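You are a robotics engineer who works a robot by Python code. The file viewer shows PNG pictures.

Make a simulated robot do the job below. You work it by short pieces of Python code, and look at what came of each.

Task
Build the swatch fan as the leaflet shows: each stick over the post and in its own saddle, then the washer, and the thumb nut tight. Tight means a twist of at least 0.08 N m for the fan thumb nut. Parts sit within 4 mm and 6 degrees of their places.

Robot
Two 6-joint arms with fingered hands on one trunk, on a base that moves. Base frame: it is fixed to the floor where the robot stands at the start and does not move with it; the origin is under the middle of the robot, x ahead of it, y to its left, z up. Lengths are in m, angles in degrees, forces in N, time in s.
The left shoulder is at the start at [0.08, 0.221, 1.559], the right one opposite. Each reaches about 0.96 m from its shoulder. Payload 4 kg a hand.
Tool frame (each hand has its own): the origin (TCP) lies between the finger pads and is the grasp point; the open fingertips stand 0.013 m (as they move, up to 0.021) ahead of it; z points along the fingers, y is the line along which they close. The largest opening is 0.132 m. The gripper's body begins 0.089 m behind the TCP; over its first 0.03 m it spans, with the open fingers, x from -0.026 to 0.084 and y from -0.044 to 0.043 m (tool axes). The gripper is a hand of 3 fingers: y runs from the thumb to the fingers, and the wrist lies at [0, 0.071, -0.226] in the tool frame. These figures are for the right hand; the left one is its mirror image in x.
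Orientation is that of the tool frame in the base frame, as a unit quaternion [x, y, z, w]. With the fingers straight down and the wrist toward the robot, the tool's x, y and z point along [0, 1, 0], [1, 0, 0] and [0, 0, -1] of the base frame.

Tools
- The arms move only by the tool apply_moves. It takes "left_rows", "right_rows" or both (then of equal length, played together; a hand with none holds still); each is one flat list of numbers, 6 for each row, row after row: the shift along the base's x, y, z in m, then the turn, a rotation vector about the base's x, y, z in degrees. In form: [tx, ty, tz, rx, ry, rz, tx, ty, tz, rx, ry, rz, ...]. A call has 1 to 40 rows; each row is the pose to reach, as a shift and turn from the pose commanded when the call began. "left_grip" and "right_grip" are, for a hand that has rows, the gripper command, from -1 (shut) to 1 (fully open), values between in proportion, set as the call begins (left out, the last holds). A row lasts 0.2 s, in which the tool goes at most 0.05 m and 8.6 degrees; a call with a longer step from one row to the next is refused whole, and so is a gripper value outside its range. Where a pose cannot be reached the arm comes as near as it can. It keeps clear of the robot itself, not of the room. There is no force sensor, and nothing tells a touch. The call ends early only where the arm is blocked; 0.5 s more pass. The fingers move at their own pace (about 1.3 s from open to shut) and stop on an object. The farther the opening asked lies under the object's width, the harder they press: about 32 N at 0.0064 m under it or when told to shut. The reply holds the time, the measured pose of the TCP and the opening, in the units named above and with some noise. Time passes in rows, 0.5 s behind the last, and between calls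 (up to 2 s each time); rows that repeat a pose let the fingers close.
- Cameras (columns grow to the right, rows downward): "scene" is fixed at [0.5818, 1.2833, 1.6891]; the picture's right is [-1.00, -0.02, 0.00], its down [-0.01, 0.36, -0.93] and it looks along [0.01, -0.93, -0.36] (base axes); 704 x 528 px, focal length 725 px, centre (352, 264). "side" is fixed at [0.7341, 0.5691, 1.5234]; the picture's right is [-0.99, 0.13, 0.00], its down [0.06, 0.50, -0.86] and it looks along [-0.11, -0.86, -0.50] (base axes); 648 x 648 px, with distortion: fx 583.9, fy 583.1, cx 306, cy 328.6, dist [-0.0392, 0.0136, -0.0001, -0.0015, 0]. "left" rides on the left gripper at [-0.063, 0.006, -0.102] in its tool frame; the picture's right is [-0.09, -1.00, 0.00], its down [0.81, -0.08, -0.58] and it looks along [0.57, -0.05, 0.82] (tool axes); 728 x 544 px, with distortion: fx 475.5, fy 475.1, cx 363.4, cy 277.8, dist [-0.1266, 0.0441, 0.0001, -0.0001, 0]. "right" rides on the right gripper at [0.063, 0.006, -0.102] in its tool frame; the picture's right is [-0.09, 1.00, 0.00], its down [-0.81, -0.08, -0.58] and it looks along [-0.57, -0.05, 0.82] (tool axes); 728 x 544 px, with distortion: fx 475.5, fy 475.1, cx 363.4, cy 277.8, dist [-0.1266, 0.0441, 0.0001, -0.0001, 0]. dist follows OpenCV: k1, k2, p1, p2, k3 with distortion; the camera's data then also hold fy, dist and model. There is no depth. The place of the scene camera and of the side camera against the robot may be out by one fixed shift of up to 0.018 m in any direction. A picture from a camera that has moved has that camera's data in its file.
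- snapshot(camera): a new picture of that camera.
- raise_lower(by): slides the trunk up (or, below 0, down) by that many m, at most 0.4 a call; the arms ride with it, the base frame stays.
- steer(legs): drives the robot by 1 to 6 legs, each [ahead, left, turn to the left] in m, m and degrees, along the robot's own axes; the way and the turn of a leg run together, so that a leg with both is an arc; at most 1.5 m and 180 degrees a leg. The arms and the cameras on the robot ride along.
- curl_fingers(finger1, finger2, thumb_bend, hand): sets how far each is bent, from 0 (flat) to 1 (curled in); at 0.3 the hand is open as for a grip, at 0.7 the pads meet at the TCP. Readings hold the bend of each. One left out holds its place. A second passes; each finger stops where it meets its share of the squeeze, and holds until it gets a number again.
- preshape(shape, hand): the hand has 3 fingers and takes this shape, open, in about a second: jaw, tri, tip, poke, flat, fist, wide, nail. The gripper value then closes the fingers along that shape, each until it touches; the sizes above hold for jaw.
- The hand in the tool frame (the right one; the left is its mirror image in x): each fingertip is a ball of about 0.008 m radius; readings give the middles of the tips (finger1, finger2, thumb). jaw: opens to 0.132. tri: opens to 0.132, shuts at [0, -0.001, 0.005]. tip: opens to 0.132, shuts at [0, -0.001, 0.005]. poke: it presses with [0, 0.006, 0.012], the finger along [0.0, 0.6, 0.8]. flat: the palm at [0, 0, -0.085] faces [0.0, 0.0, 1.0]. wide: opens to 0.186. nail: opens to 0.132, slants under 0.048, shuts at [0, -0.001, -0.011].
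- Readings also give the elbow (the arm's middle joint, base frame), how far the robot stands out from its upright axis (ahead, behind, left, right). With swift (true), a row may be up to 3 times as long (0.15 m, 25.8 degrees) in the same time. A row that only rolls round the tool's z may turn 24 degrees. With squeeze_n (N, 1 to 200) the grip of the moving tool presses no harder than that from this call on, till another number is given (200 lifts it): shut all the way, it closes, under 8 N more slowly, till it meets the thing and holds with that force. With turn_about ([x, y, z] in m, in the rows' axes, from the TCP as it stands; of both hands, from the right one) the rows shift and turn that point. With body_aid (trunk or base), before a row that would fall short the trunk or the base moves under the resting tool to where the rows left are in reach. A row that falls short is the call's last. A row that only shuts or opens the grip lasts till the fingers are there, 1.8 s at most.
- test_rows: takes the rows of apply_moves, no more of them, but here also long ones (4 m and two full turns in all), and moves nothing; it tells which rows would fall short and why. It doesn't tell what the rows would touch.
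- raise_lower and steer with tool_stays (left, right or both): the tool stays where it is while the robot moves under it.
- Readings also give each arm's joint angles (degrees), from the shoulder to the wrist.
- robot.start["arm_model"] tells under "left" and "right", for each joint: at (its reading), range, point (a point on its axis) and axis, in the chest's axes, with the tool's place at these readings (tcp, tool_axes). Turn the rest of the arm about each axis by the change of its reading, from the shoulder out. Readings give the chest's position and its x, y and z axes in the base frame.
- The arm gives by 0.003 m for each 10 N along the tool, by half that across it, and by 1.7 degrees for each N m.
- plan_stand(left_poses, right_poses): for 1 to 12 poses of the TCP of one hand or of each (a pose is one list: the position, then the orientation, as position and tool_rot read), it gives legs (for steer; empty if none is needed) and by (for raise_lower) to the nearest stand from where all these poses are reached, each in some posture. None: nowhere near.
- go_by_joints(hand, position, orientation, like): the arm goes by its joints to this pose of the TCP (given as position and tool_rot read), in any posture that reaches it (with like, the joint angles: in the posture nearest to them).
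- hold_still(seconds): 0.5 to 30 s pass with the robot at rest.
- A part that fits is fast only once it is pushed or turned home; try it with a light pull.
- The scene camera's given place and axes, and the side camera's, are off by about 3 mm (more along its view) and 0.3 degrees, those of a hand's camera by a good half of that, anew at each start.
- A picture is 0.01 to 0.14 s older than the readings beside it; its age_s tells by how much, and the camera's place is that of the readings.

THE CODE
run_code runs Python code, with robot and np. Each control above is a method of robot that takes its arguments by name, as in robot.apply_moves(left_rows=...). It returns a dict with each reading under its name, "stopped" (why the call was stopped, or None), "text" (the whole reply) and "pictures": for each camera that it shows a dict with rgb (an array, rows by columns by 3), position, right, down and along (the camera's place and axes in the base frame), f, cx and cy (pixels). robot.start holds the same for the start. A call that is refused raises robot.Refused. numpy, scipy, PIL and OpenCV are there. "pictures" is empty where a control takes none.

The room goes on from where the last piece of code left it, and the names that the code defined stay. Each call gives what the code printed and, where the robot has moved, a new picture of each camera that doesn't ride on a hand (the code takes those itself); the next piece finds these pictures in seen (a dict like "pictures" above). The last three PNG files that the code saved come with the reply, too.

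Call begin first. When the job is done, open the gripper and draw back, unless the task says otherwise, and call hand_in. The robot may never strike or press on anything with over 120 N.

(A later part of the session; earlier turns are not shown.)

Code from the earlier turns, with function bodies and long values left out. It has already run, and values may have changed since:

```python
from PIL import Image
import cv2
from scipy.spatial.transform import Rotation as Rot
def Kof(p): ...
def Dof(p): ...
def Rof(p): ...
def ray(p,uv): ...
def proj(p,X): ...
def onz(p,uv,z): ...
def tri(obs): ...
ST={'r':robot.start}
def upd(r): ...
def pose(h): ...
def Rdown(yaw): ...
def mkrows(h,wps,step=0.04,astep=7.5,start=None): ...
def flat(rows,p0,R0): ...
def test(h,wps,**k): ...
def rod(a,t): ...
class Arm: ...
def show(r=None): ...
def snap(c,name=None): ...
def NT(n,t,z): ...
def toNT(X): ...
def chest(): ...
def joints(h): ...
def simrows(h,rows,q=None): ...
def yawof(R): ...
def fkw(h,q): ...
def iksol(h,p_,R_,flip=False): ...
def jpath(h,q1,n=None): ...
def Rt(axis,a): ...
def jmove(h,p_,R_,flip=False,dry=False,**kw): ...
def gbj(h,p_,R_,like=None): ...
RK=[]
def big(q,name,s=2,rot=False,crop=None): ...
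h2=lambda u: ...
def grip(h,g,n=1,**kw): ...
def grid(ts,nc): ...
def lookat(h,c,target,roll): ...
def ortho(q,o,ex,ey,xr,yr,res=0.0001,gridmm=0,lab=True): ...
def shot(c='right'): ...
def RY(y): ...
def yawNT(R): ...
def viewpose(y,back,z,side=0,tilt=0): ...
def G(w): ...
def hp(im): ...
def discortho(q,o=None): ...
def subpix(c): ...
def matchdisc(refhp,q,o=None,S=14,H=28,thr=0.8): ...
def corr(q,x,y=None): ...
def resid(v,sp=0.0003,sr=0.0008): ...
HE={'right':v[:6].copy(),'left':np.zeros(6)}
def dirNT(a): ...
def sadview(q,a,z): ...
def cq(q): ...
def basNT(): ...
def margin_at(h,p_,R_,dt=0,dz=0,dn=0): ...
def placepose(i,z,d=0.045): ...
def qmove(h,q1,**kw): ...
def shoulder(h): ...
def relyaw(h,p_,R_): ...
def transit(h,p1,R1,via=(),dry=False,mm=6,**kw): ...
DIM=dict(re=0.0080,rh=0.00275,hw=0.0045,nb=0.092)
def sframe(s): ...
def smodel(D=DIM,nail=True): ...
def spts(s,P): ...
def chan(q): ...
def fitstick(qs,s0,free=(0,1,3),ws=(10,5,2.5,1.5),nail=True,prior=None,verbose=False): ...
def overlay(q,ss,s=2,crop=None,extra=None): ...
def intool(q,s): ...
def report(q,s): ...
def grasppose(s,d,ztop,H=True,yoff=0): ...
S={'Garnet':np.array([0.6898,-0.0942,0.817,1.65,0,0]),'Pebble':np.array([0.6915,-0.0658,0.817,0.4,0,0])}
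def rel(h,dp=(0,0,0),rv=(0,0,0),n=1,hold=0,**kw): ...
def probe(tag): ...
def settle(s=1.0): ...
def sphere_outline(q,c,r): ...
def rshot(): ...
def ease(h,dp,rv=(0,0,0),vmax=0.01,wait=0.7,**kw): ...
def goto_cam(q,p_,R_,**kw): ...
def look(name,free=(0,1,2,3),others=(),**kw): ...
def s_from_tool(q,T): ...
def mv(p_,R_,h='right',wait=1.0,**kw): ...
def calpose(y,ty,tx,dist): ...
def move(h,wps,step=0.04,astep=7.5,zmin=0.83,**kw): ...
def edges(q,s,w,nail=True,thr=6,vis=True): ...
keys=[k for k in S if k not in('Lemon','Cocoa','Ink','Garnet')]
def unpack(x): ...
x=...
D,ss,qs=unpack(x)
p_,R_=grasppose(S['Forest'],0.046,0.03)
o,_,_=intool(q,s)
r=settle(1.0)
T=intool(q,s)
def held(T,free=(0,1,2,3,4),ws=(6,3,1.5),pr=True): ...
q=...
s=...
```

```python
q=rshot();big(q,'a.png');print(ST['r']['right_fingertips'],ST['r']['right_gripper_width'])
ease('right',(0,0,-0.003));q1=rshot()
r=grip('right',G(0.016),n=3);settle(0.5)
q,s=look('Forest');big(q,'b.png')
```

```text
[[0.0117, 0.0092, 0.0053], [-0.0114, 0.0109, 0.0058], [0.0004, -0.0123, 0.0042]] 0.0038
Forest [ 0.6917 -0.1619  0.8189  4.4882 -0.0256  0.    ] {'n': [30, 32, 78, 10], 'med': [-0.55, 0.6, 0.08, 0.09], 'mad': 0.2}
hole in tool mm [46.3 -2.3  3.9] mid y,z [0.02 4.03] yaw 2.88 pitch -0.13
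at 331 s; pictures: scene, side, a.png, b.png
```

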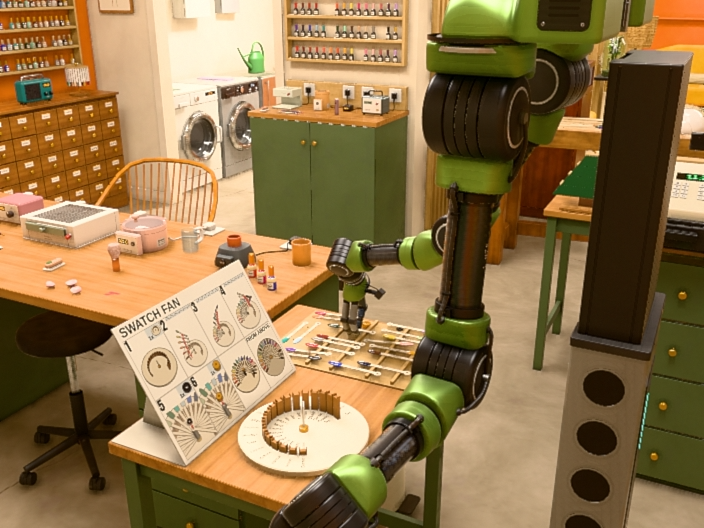

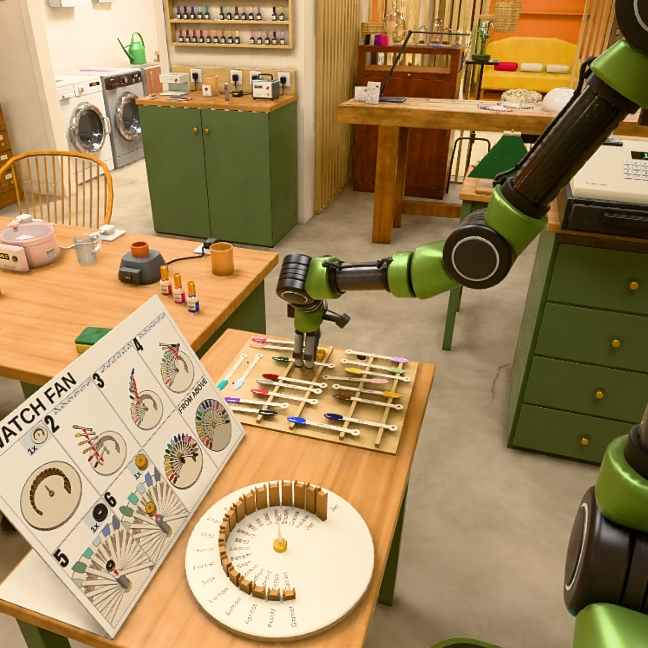

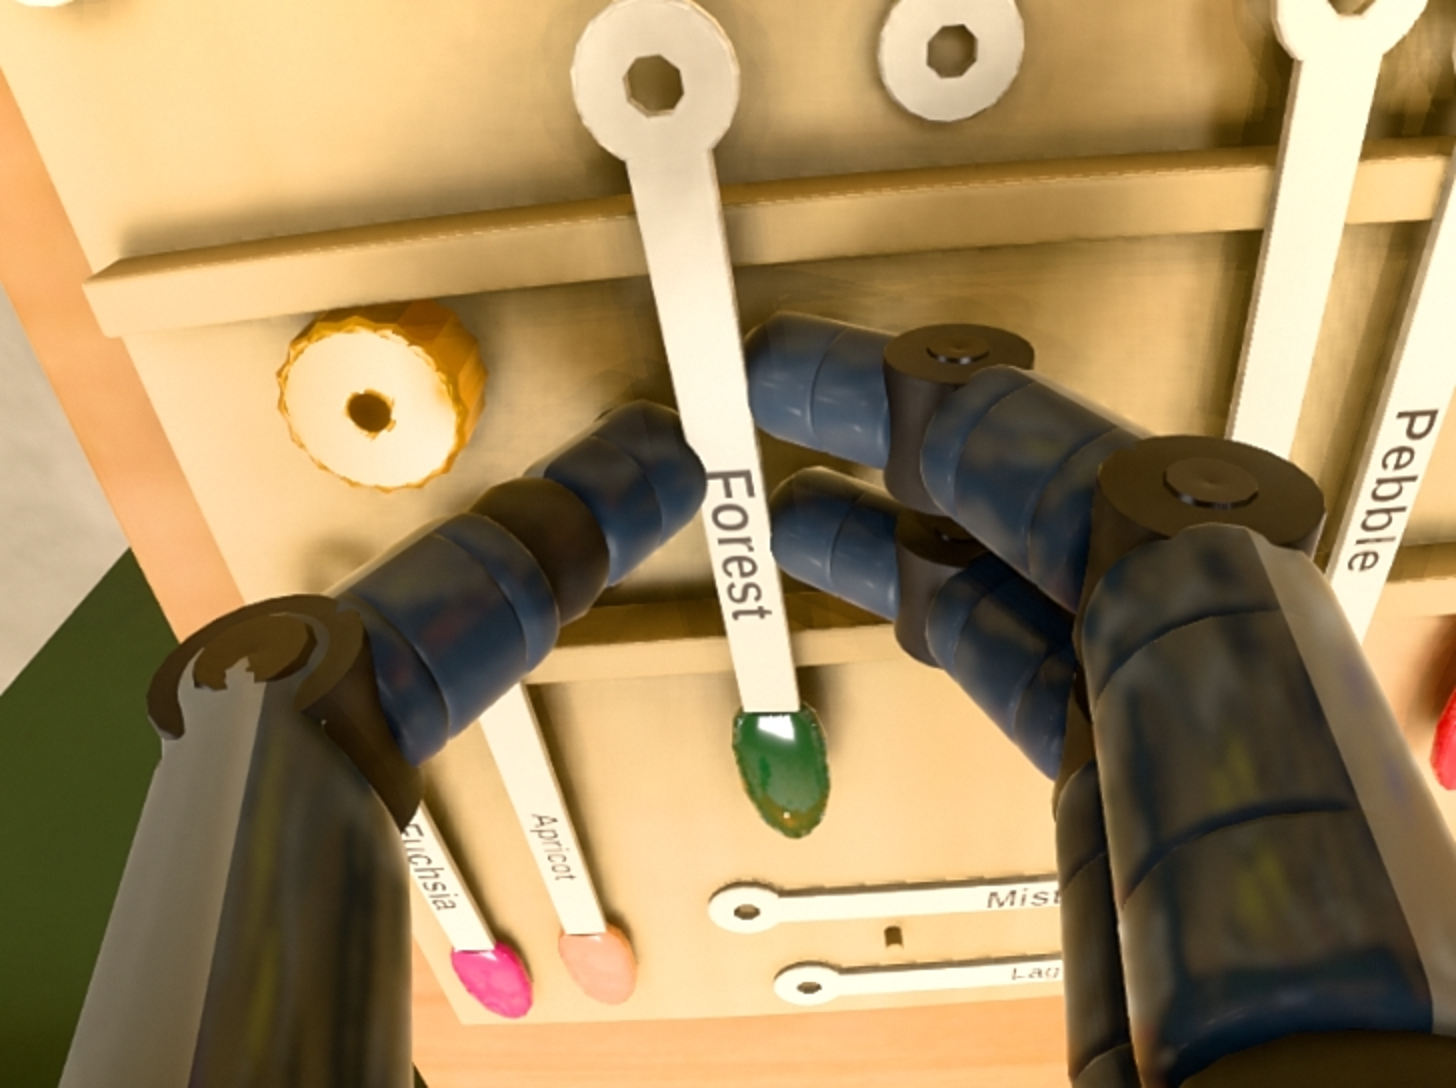

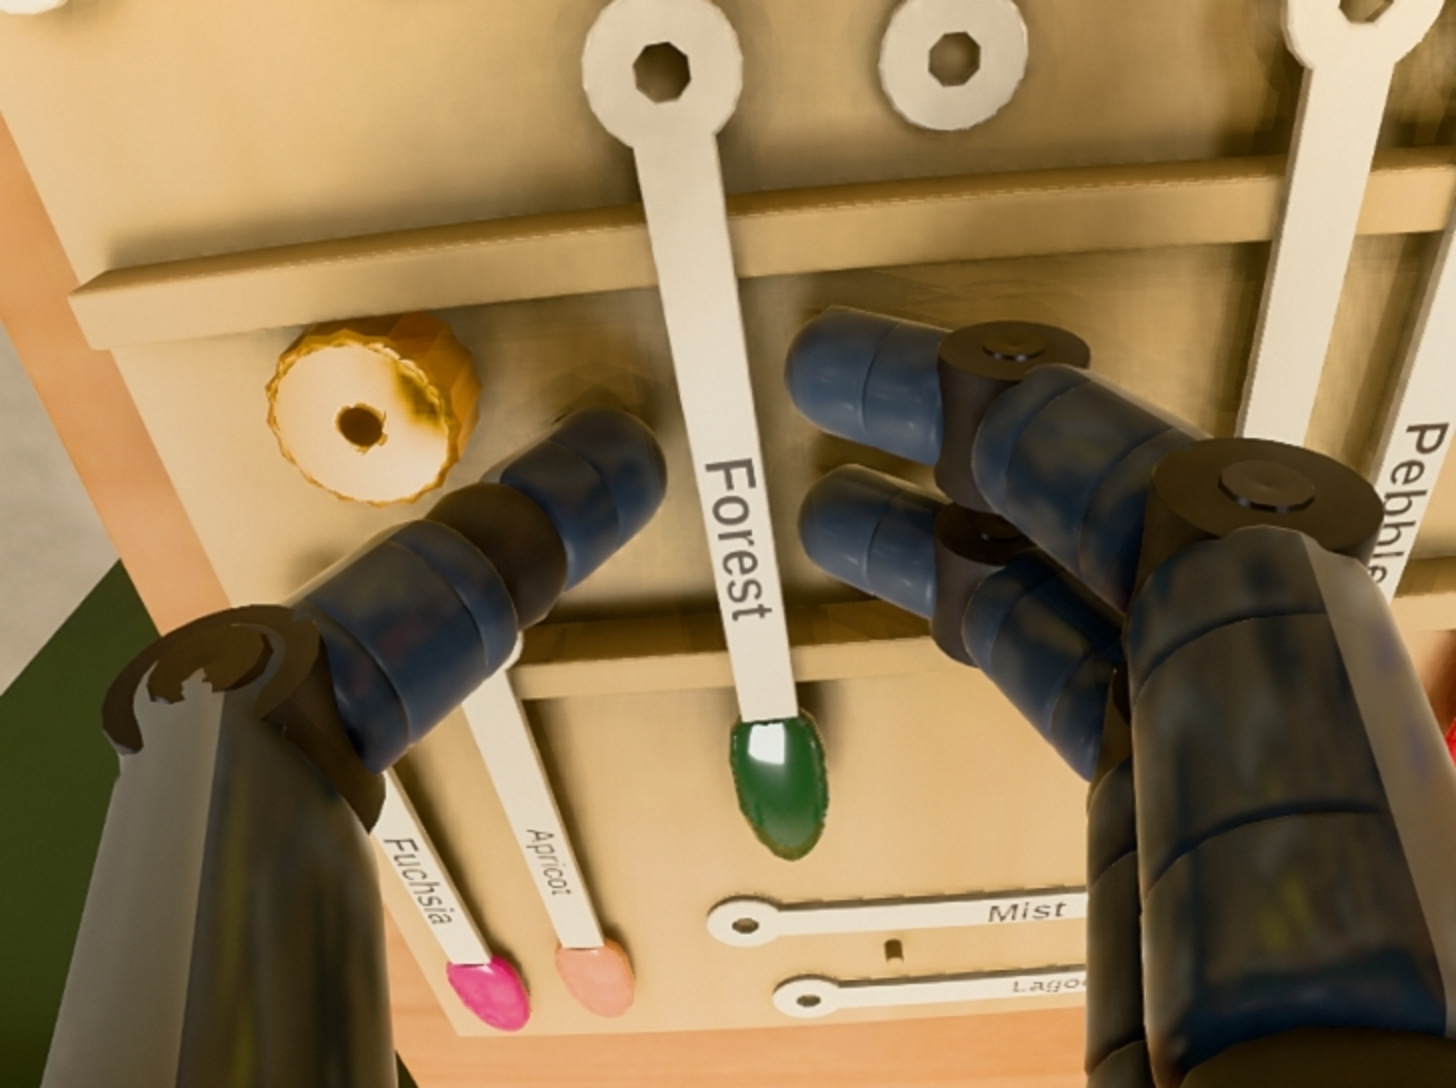

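```python
def rep6(q,s,tag=''):
    o,ex,ez=intool(q,s);k=o[0]/-ex[0];m=o+ex*k;r=ST['r']
    print(tag,'t',r['time_s'],'w',r['right_gripper_width'],'hole',(o*1000).round(1),'mid',(m[1:]*1000).round(1),'yaw %.1f pitch %.1f roll %.1f'%(np.degrees(np.arctan2(ex[1],-ex[0])),np.degrees(np.arcsin(-ex[2])),np.degrees(np.arcsin(-ez[1]))),(np.array(r['right_fingertips'])[:,1]*1000).round(1))
def held(T,tag='',ws=(8,4,2,1.5),pr=True):
    q=rshot();s,i=fitstick(q,s_from_tool(q,T),free=(0,1,2,3),ws=ws[:2]);s,i=fitstick(q,s,free=(0,1,2,3,4,5),ws=ws[1:])
    if pr: rep6(q,s,tag+' mad%.2f'%i['mad'])
    return q,s
def align(name,d,ztop,tol=0.0004,H=True,it=4,yoff=0,pr=False):
    for k in range(it+1):
        q=rshot();s,i=fitstick(q,S[name],free=(0,1,2,3));S[name]=s
        assert i['mad']<0.5 and i['n'][3]>3,(s,i)
        p_,R_=grasppose(s,d,ztop,H,yoff);e=q['TR'].T@(p_-q['tp']);ea=np.degrees((R_*Rot.from_matrix(q['TR']).inv()).magnitude())
        if pr: print('  err',(e*1000).round(2),round(ea,2))
        if (abs(e[2])<tol and abs(e[1])<0.0008 and abs(e[0])<0.001 and ea<0.7) or k==it: break
        assert np.linalg.norm(e)<0.035
        goto_cam(q,p_,R_)
    return q,s
def trial(name,ztop,w,sq,d=0.046,nshake=3):
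    q,s=align(name,d,ztop);T=intool(q,s);q,s=held(T,'open  ')
    grip('right',G(w),n=2,squeeze_n=sq);settle(1.0);q,s=held(T,'closed');T=intool(q,s)
    ease('right',(0,0,0.004));q,s=held(T,'lifted');T=intool(q,s)
    for k in range(2):
        settle(8);q,s=held(T,'wait  ');T=intool(q,s)
    for k in range(nshake):
        rel('right',(0,0,0.006));rel('right',(0,0,-0.003));ease('right',(0,0,-0.003));q,s=held(T,'shake ');T=intool(q,s)
    qq=q
    ease('right',(0,0,-0.0035));grip('right',G(0.016),n=3);settle(0.5)
    S[name][:2]=s[:2];S[name][3]=s[3]
    return qq
qq=trial('Forest',0.003,0.005,200);big(qq,'a.png')
```

```text
open   mad0.22 t 333.5 w 0.0165 hole [45.6 -0.3  1.9] mid [-0.3  2.4] yaw -0.1 pitch -0.6 roll 1.3 [ 16.3  16.1 -15.8]
closed mad0.00 t 335.9 w 0.004 hole [ -5.6   0.2 -61. ] mid [  -5.4 -101.1] yaw 44.9 pitch -78.8 roll 13.7 [ 10.4  10.  -11. ]
lifted mad0.15 t 337.6 w 0.0063 hole [  1.8   1.  -65.2] mid [  2.1 -57.1] yaw 31.5 pitch -75.2 roll 16.1 [ 10.4  10.  -11.9]
wait   mad0.29 t 345.6 w 0.0063 hole [  4.9   0.9 -67. ] mid [  4.  -45.3] yaw 32.3 pitch -75.0 roll 19.9 [ 10.4  10.  -11.9]
wait   mad0.39 t 353.6 w 0.0063 hole [  5.7   0.3 -67.6] mid [  3.8 -44.6] yaw 31.4 pitch -73.9 roll 22.4 [ 10.4  10.  -11.9]
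shake  mad0.53 t 356.6 w 0.0063 hole [  6.1   0.5 -68. ] mid [  7. -32.] yaw 46.7 pitch -76.1 roll 12.9 [ 10.4  10.  -11.9]
shake  mad0.26 t 359.2 w 0.0063 hole [  5.5   0.6 -67.6] mid [  6.6 -33.5] yaw 47.3 pitch -76.6 roll 19.0 [ 10.4  10.  -11.9]
shake  mad0.31 t 362.4 w 0.0063 hole [  5.2   0.6 -67.5] mid [  6.  -38.9] yaw 46.1 pitch -75.2 roll 14.9 [ 10.4  10.  -11.9]
at 366 s; pictures: scene, side, a.png
```

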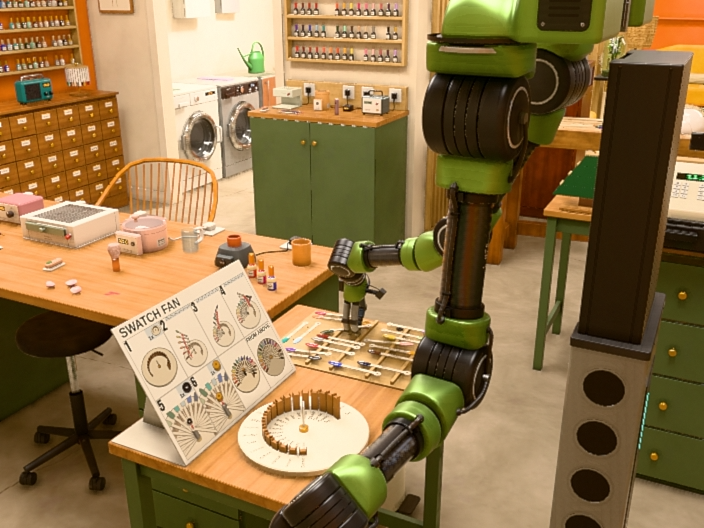

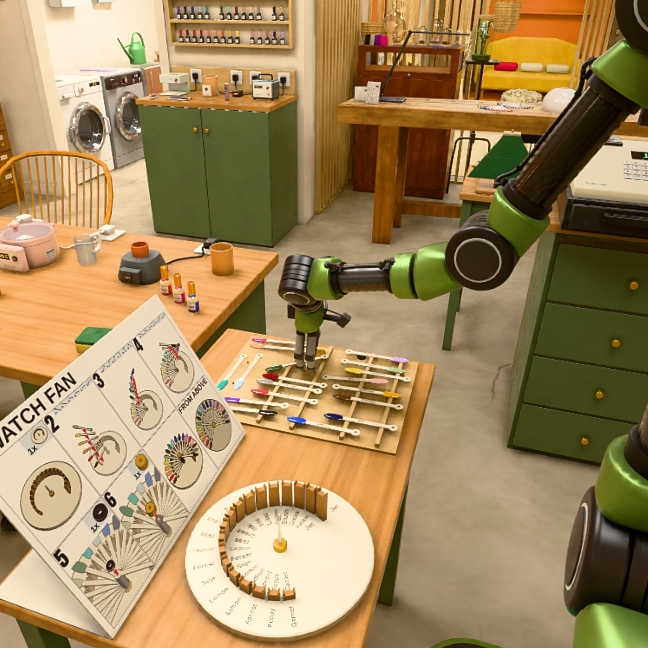

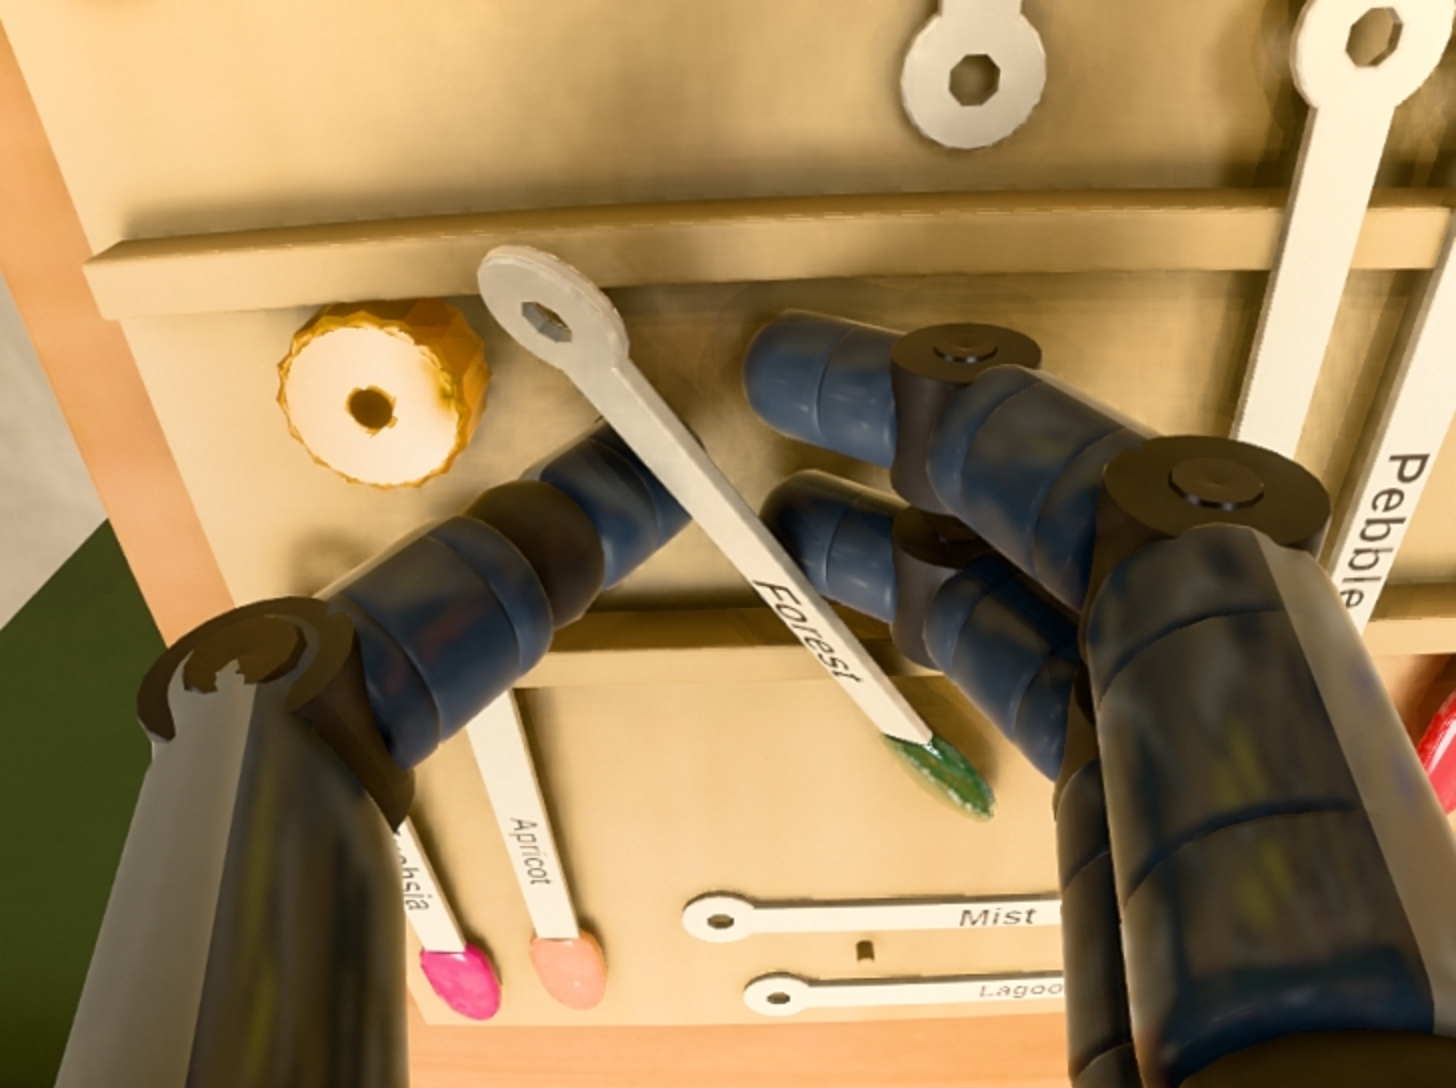

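```python
q=rshot();big(q,'a.png');print(ST['r']['right_gripper_width'])
```

```text
0.0164
at 366 s; pictures: a.png
```

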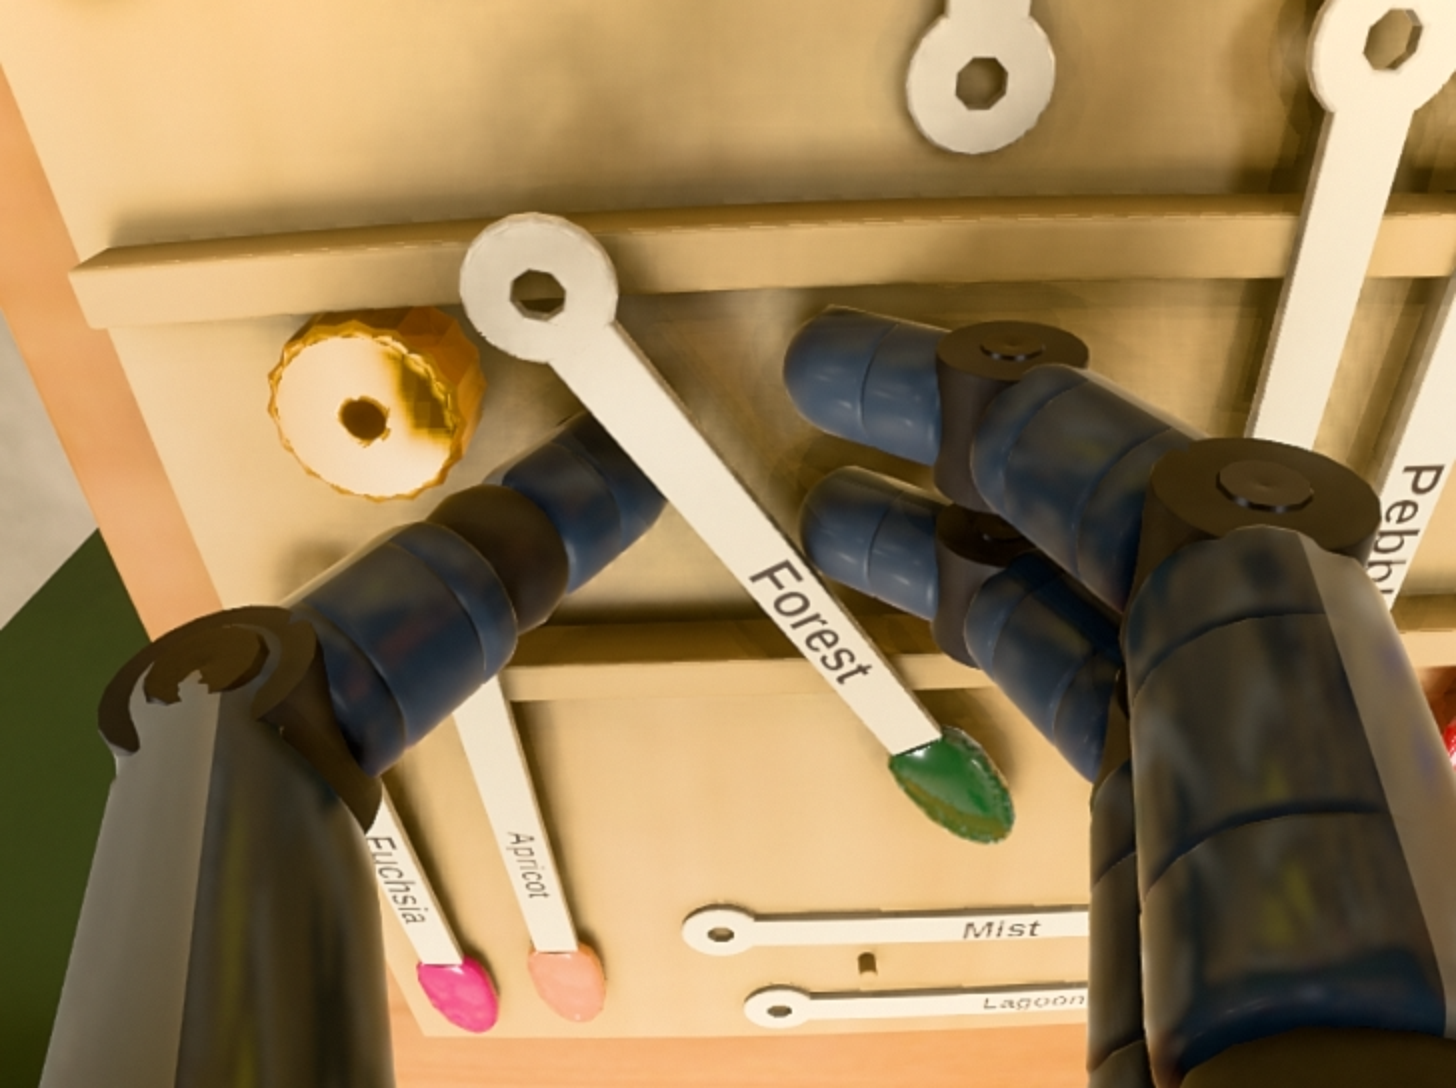

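```python
grip('right',G(0.023),n=3);settle(0.7)
q=rshot();big(q,'a.png');print(ST['r']['right_gripper_width'])
```

```text
0.0235
at 367 s; pictures: scene, side, a.png
```

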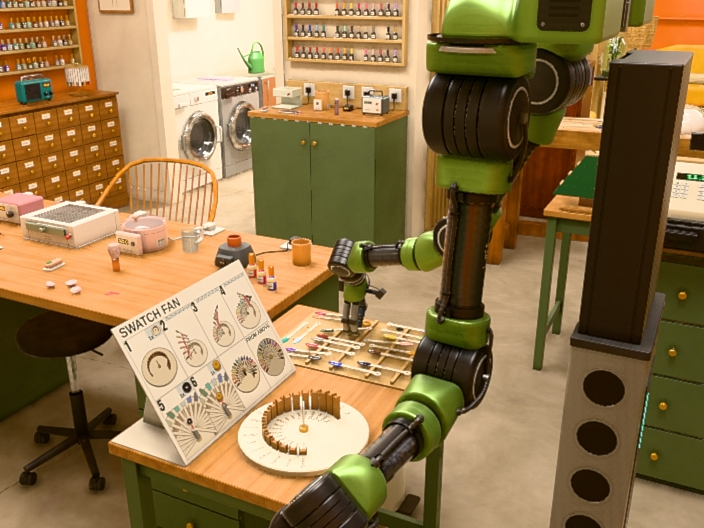

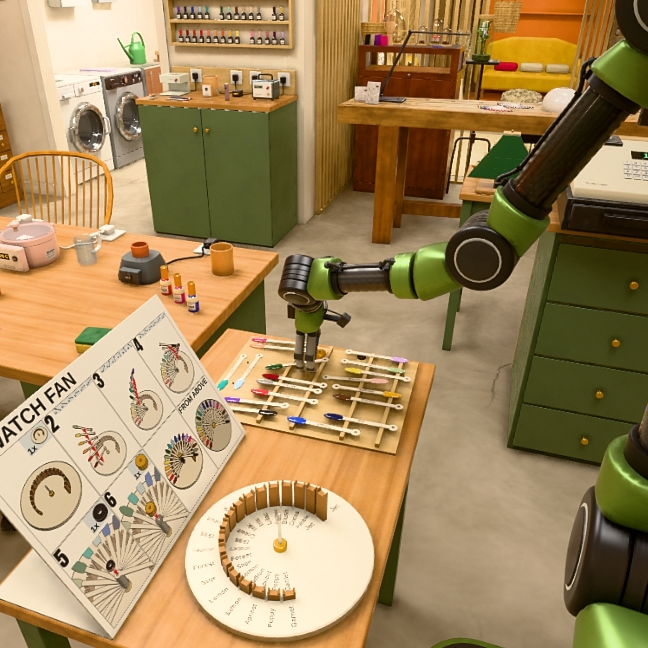

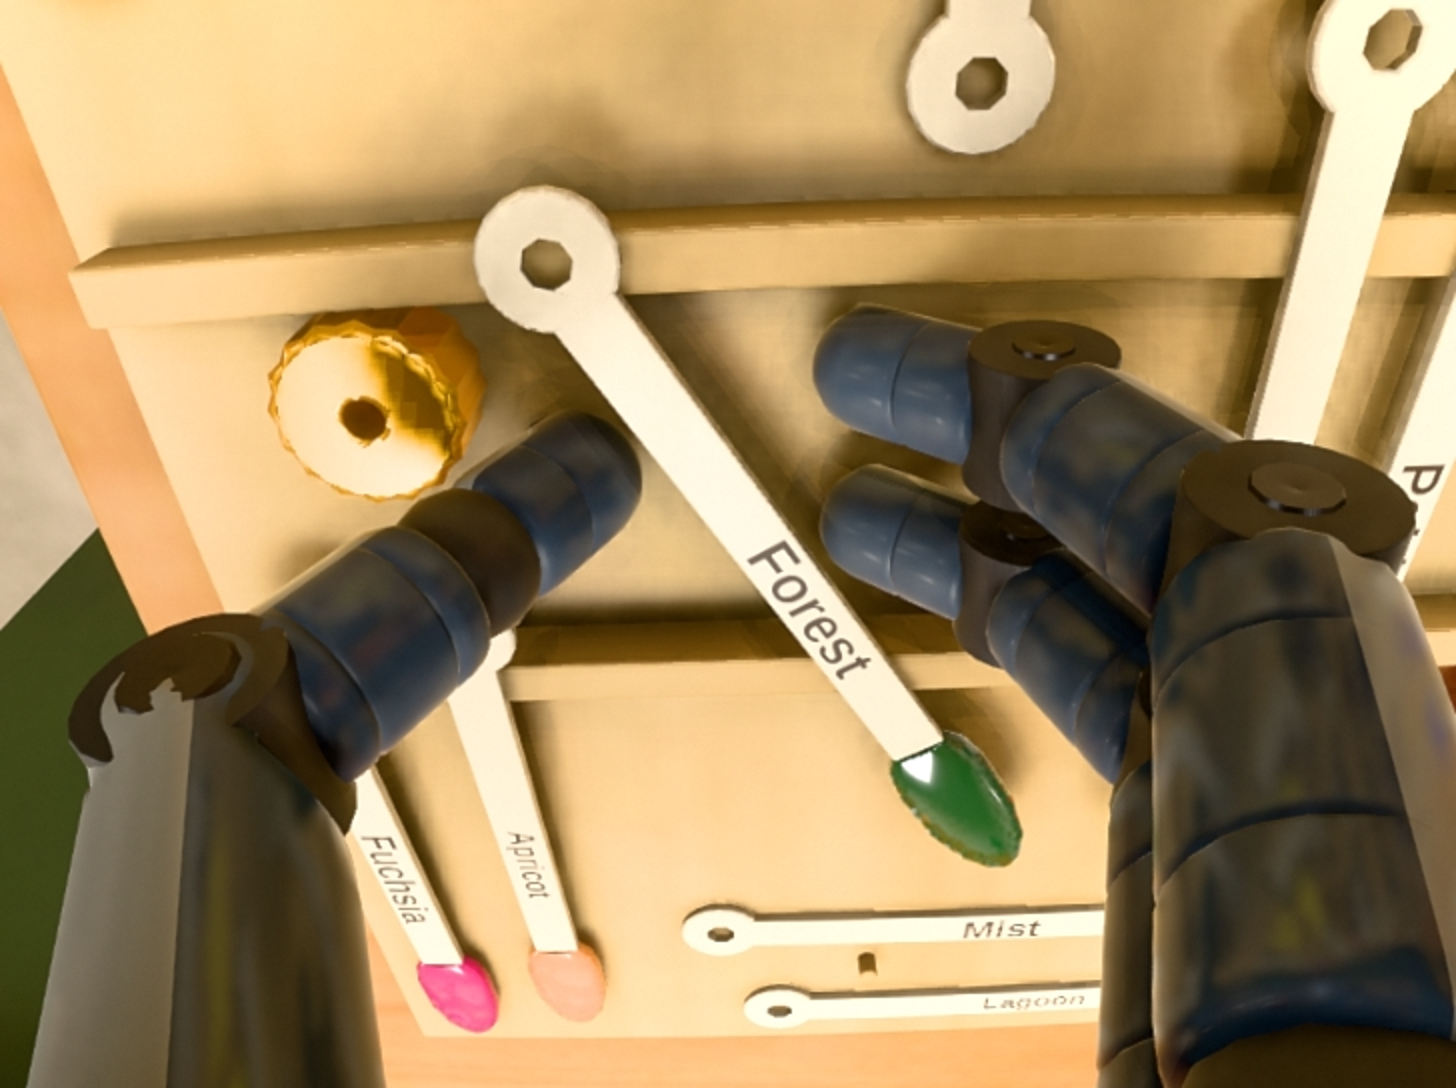

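```python
def guess(q,uh,un,z=0.8191,pitch=0):
    a=toNT(onz(q,uh,z)[0]);b=toNT(onz(q,un,z+0.0926*np.sin(np.radians(pitch)))[0]);return np.array([a[0],a[1],z,np.degrees(np.arctan2(b[1]-a[1],b[0]-a[0])),pitch,0])
S['Forest']=guess(q,h2((546,262)),h2((917,753)));q,s=look('Forest')
ease('right',(0,0,0.02))
q,s=look('Forest');goto_cam(q,*grasppose(s,0.037,0.022));grip('right',G(0.016),n=2)
def tipfronts(q,s):
    # silhouette of the three tips, on the plane of the stick's top, in the stick's own axes
    o,ex,ey,ez=sframe(s);d=(q['tp']-o)@ex
    im=ortho(q,o+ex*d,ey,ex,(-0.016,0.016),(-0.03,0.03),res=0.00005).astype(np.float32)
    g=im[...,0];ys=np.arange(-0.016,0.016,0.00005);xs=np.arange(-0.03,0.03,0.00005);out=[]
    dark=cv2.morphologyEx((g<105).astype(np.uint8),cv2.MORPH_OPEN,np.ones((25,25),np.uint8))
    n,lab=cv2.connectedComponents(dark)
    for (x0,sg) in((-0.012,1),(0.012,1),(0,-1)):
        rows=np.where(np.abs(xs-x0)<0.007)[0];col=np.argmin(np.abs(ys-sg*0.011));l=lab[np.argmin(np.abs(xs-x0)),col]
        if l==0: out.append((np.nan,np.nan));continue
        m=lab[rows]==l;v=np.array([ (ys[r].min() if sg>0 else -ys[r].max()) if r.any() else 1 for r in m])
        k=v<v.min()+0.0003;out.append((round(sg*v.min()*1000,2),round(xs[rows][k].mean()*1000,1)))
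    return out,im.astype(np.uint8)
ts=[]
for zt in (0.009,0.0075,0.006,0.0045,0.003):
    q,s=align('Forest',0.037,zt);z0=intool(q,s)[0][2]
    grip('right',-1,squeeze_n=2);settle(1.0)
    q=rshot();s,i=fitstick(q,s,free=(0,1,2,3));s6,i=fitstick(q,s,free=(0,1,2,3,4,5),ws=(3,1.5));S['Forest']=s
    f,im=tipfronts(q,s);ts.append(cv2.resize(im,None,fx=0.5,fy=0.5,interpolation=cv2.INTER_AREA));print(round(z0*1000,1),f);rep6(q,s6)
    grip('right',G(0.016),n=2);settle(0.5)
Image.fromarray(grid(ts,5)).save('a.png');big(q,'b.png')
```

```text
Forest [ 0.7106 -0.1786  0.818  32.2113  0.      0.    ] {'n': [22, 32, 78, 10], 'med': [0.0, 0.53, 0.2, -0.06], 'mad': 0.21}
hole in tool mm [ 27.8 -17.7   3.1] mid y,z [-3.15  2.97] yaw 27.71 pitch 0.27
Forest [ 0.7106 -0.179   0.8188 32.1372  0.      0.    ] {'n': [22, 32, 70, 10], 'med': [0.01, 0.54, 0.2, -0.04], 'mad': 0.23}
hole in tool mm [ 28.2 -18.2  22.3] mid y,z [-3.43 22.14] yaw 27.71 pitch 0.28
9.3 [(np.float64(2.4), np.float64(-8.4)), (np.float64(2.45), np.float64(12.8)), (np.float64(0.15), np.float64(-0.8))]
 t 377.8 w 0.0026 hole [37.6  2.   8.2] mid [-0.3  9. ] yaw -3.5 pitch -1.2 roll 1.0 [10.6  9.4 -9.7]
7.2 [(np.float64(3.35), np.float64(-9.7)), (np.float64(2.45), np.float64(12.3)), (np.float64(-2.3), np.float64(-0.8))]
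 t 387.0 w 0.006 hole [37.4  1.9  5.7] mid [1.  6.3] yaw -1.4 pitch -1.0 roll 1.5 [ 12.2  10.6 -11. ]
6.1 [(np.float64(3.6), np.float64(-11.4)), (np.float64(3.45), np.float64(11.2)), (np.float64(-3.05), np.float64(1.3))]
 t 393.4 w 0.0066 hole [37.2  2.5  4.5] mid [0.6 4.5] yaw -2.9 pitch -0.1 roll -0.7 [ 11.8  10.6 -11.9]
4.5 [(np.float64(3.95), np.float64(-10.9)), (np.float64(3.9), np.float64(11.8)), (np.float64(-3.25), np.float64(1.4))]
 t 398.8 w 0.004 hole [37.   1.7  3.2] mid [0.3 3.6] yaw -2.1 pitch -0.6 roll 2.2 [ 11.7  10.9 -12.1]
3.1 [(np.float64(4.15), np.float64(-11.2)), (np.float64(4.05), np.float64(11.5)), (np.float64(-3.3), np.float64(1.4))]
 t 404.2 w 0.0057 hole [37.6  1.7  1.8] mid [0.2 2. ] yaw -2.3 pitch -0.4 roll 2.4 [ 11.6   9.9 -12.2]
at 406 s; pictures: scene, side, a.png, b.png
```

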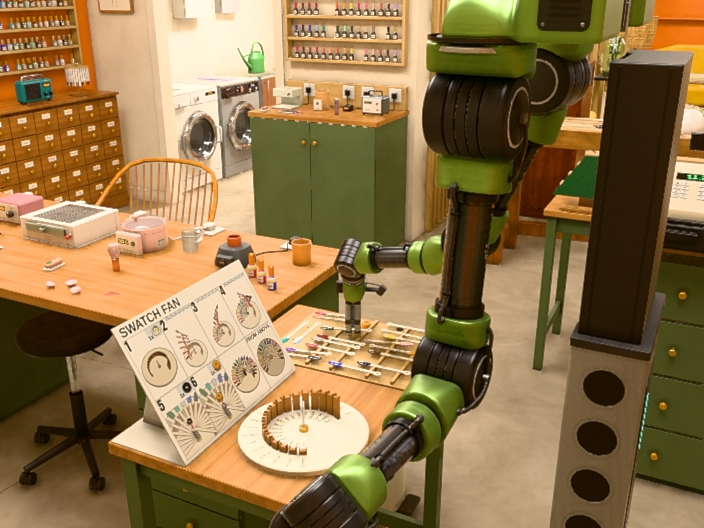

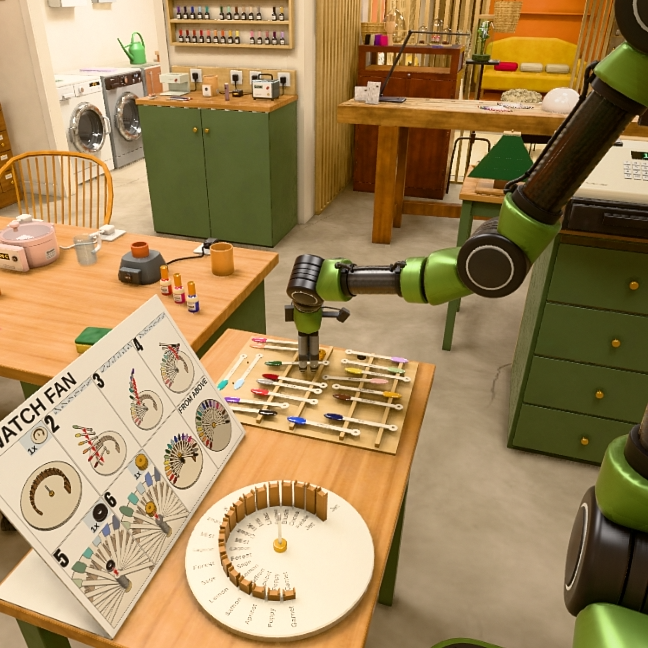

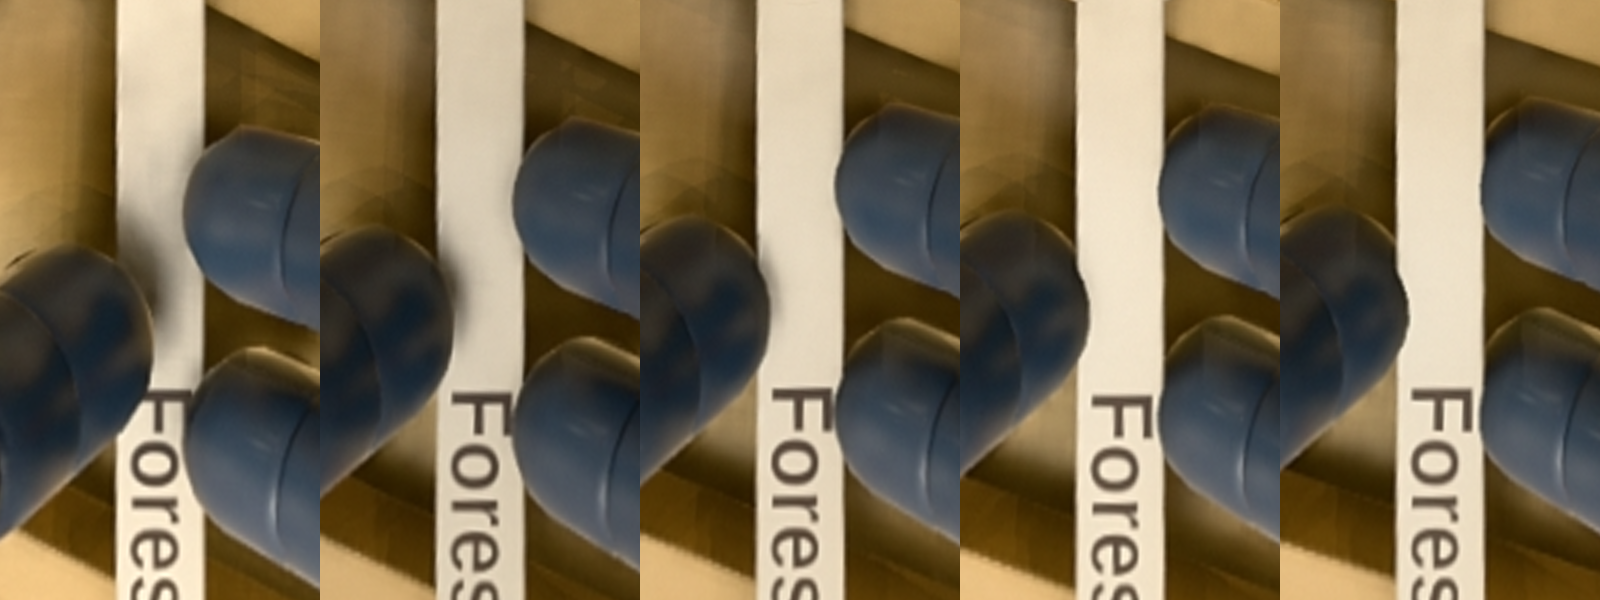

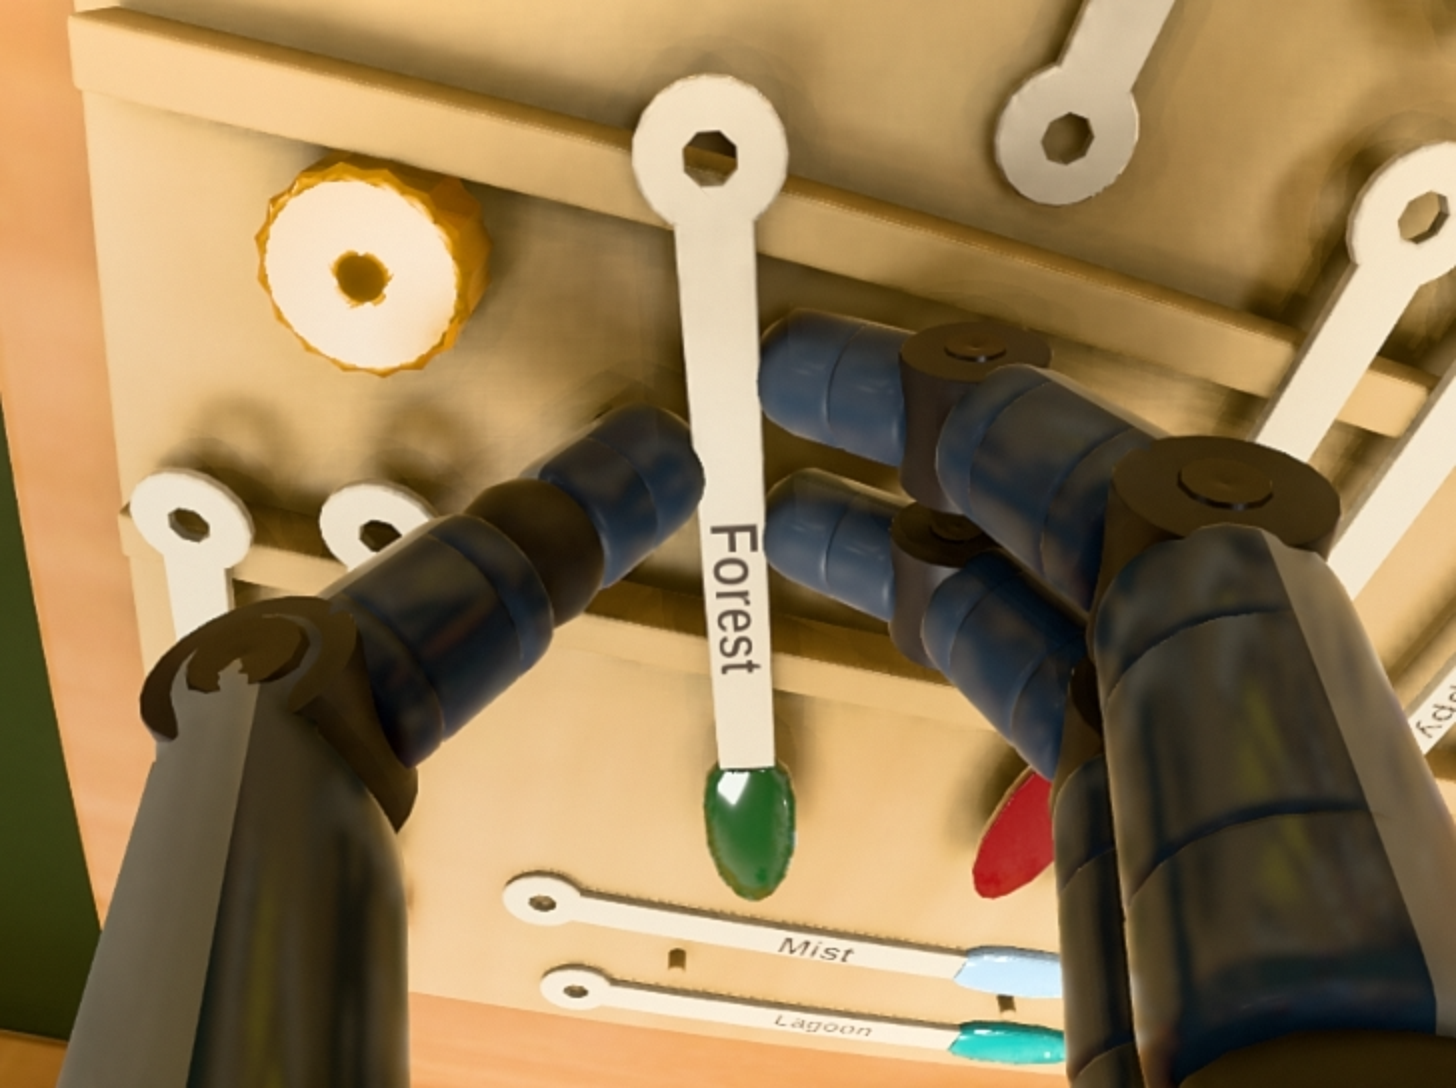

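```python
def held(T,tag='',ws=(8,4,2,1.5),pr=True):
    q=rshot();s0=s_from_tool(q,T)
    s,i=fitstick(q,s0,free=(0,1,3),ws=ws[:1]);s,i=fitstick(q,s,free=(0,1,2,3),ws=ws[1:2]);s,i=fitstick(q,s,free=(0,1,2,3,4,5),ws=ws[1:])
    if pr: rep6(q,s,tag+' mad%.2f'%i['mad'])
    o,ex,ez=intool(q,s)
    if not(i['mad']<0.5 and np.linalg.norm(o-T[0])<0.008 and i['n'][1]>20 and i['n'][2]>30):
        big(q,'err.png');raise RuntimeError('held fit bad %s'%i)
    return q,s
def trial(name,ztop,sq,d=0.037,nshake=3):
    q,s=align(name,d,ztop);T=intool(q,s);q,s=held(T,'open  ')
    grip('right',-1,squeeze_n=sq);settle(1.0);q,s=held(T,'closed');T=intool(q,s)
    ease('right',(0,0,0.004));q,s=held(T,'lifted');T=intool(q,s)
    for k in range(2):
        settle(8);q,s=held(T,'wait  ');T=intool(q,s)
    for k in range(nshake):
        rel('right',(0,0,0.006));rel('right',(0,0,-0.003));ease('right',(0,0,-0.003));q,s=held(T,'shake ');T=intool(q,s)
    qq=q
    ease('right',(0,0,-0.0035));grip('right',G(0.016),n=3);settle(0.5)
    S[name][:2]=s[:2];S[name][3]=s[3]
    return qq
qq=trial('Forest',0.003,2);big(qq,'a.png')
```

```text
open   mad0.18 t 407.7 w 0.0158 hole [37.6 -0.3  1.2] mid [-0.3  1.9] yaw 0.0 pitch -1.0 roll 2.9 [ 15.9  15.9 -16.6]
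closed mad0.17 t 409.5 w 0.0063 hole [37.4  0.3  0.9] mid [-0.3  1.7] yaw -0.8 pitch -1.2 roll 2.2 [ 10.8  10.2 -12.9]
lifted mad0.16 t 411.1 w 0.0063 hole [37.4  0.3  0.7] mid [-0.2  1.7] yaw -0.7 pitch -1.5 roll 1.5 [ 10.8  11.1 -12.9]
wait   mad0.16 t 419.1 w 0.0063 hole [37.4  0.3  0.6] mid [-0.2  1.6] yaw -0.7 pitch -1.5 roll 1.4 [ 10.8  11.1 -12.9]
wait   mad0.17 t 427.1 w 0.0063 hole [37.4  0.3  0.6] mid [-0.2  1.6] yaw -0.7 pitch -1.6 roll 1.3 [ 10.8  11.1 -12.9]
shake  mad0.17 t 430.0 w 0.0063 hole [37.4  0.3  0.7] mid [-0.2  1.7] yaw -0.7 pitch -1.5 roll 1.3 [ 10.8  11.1 -12.9]
shake  mad0.17 t 433.1 w 0.0062 hole [37.5  0.7  0.6] mid [-0.3  1.5] yaw -1.5 pitch -1.4 roll 2.2 [ 10.8   9.5 -12.9]
shake  mad0.18 t 435.9 w 0.0062 hole [37.5  0.7  0.6] mid [-0.3  1.5] yaw -1.5 pitch -1.4 roll 2.1 [ 10.8   9.5 -12.9]
at 439 s; pictures: scene, side, a.png
```

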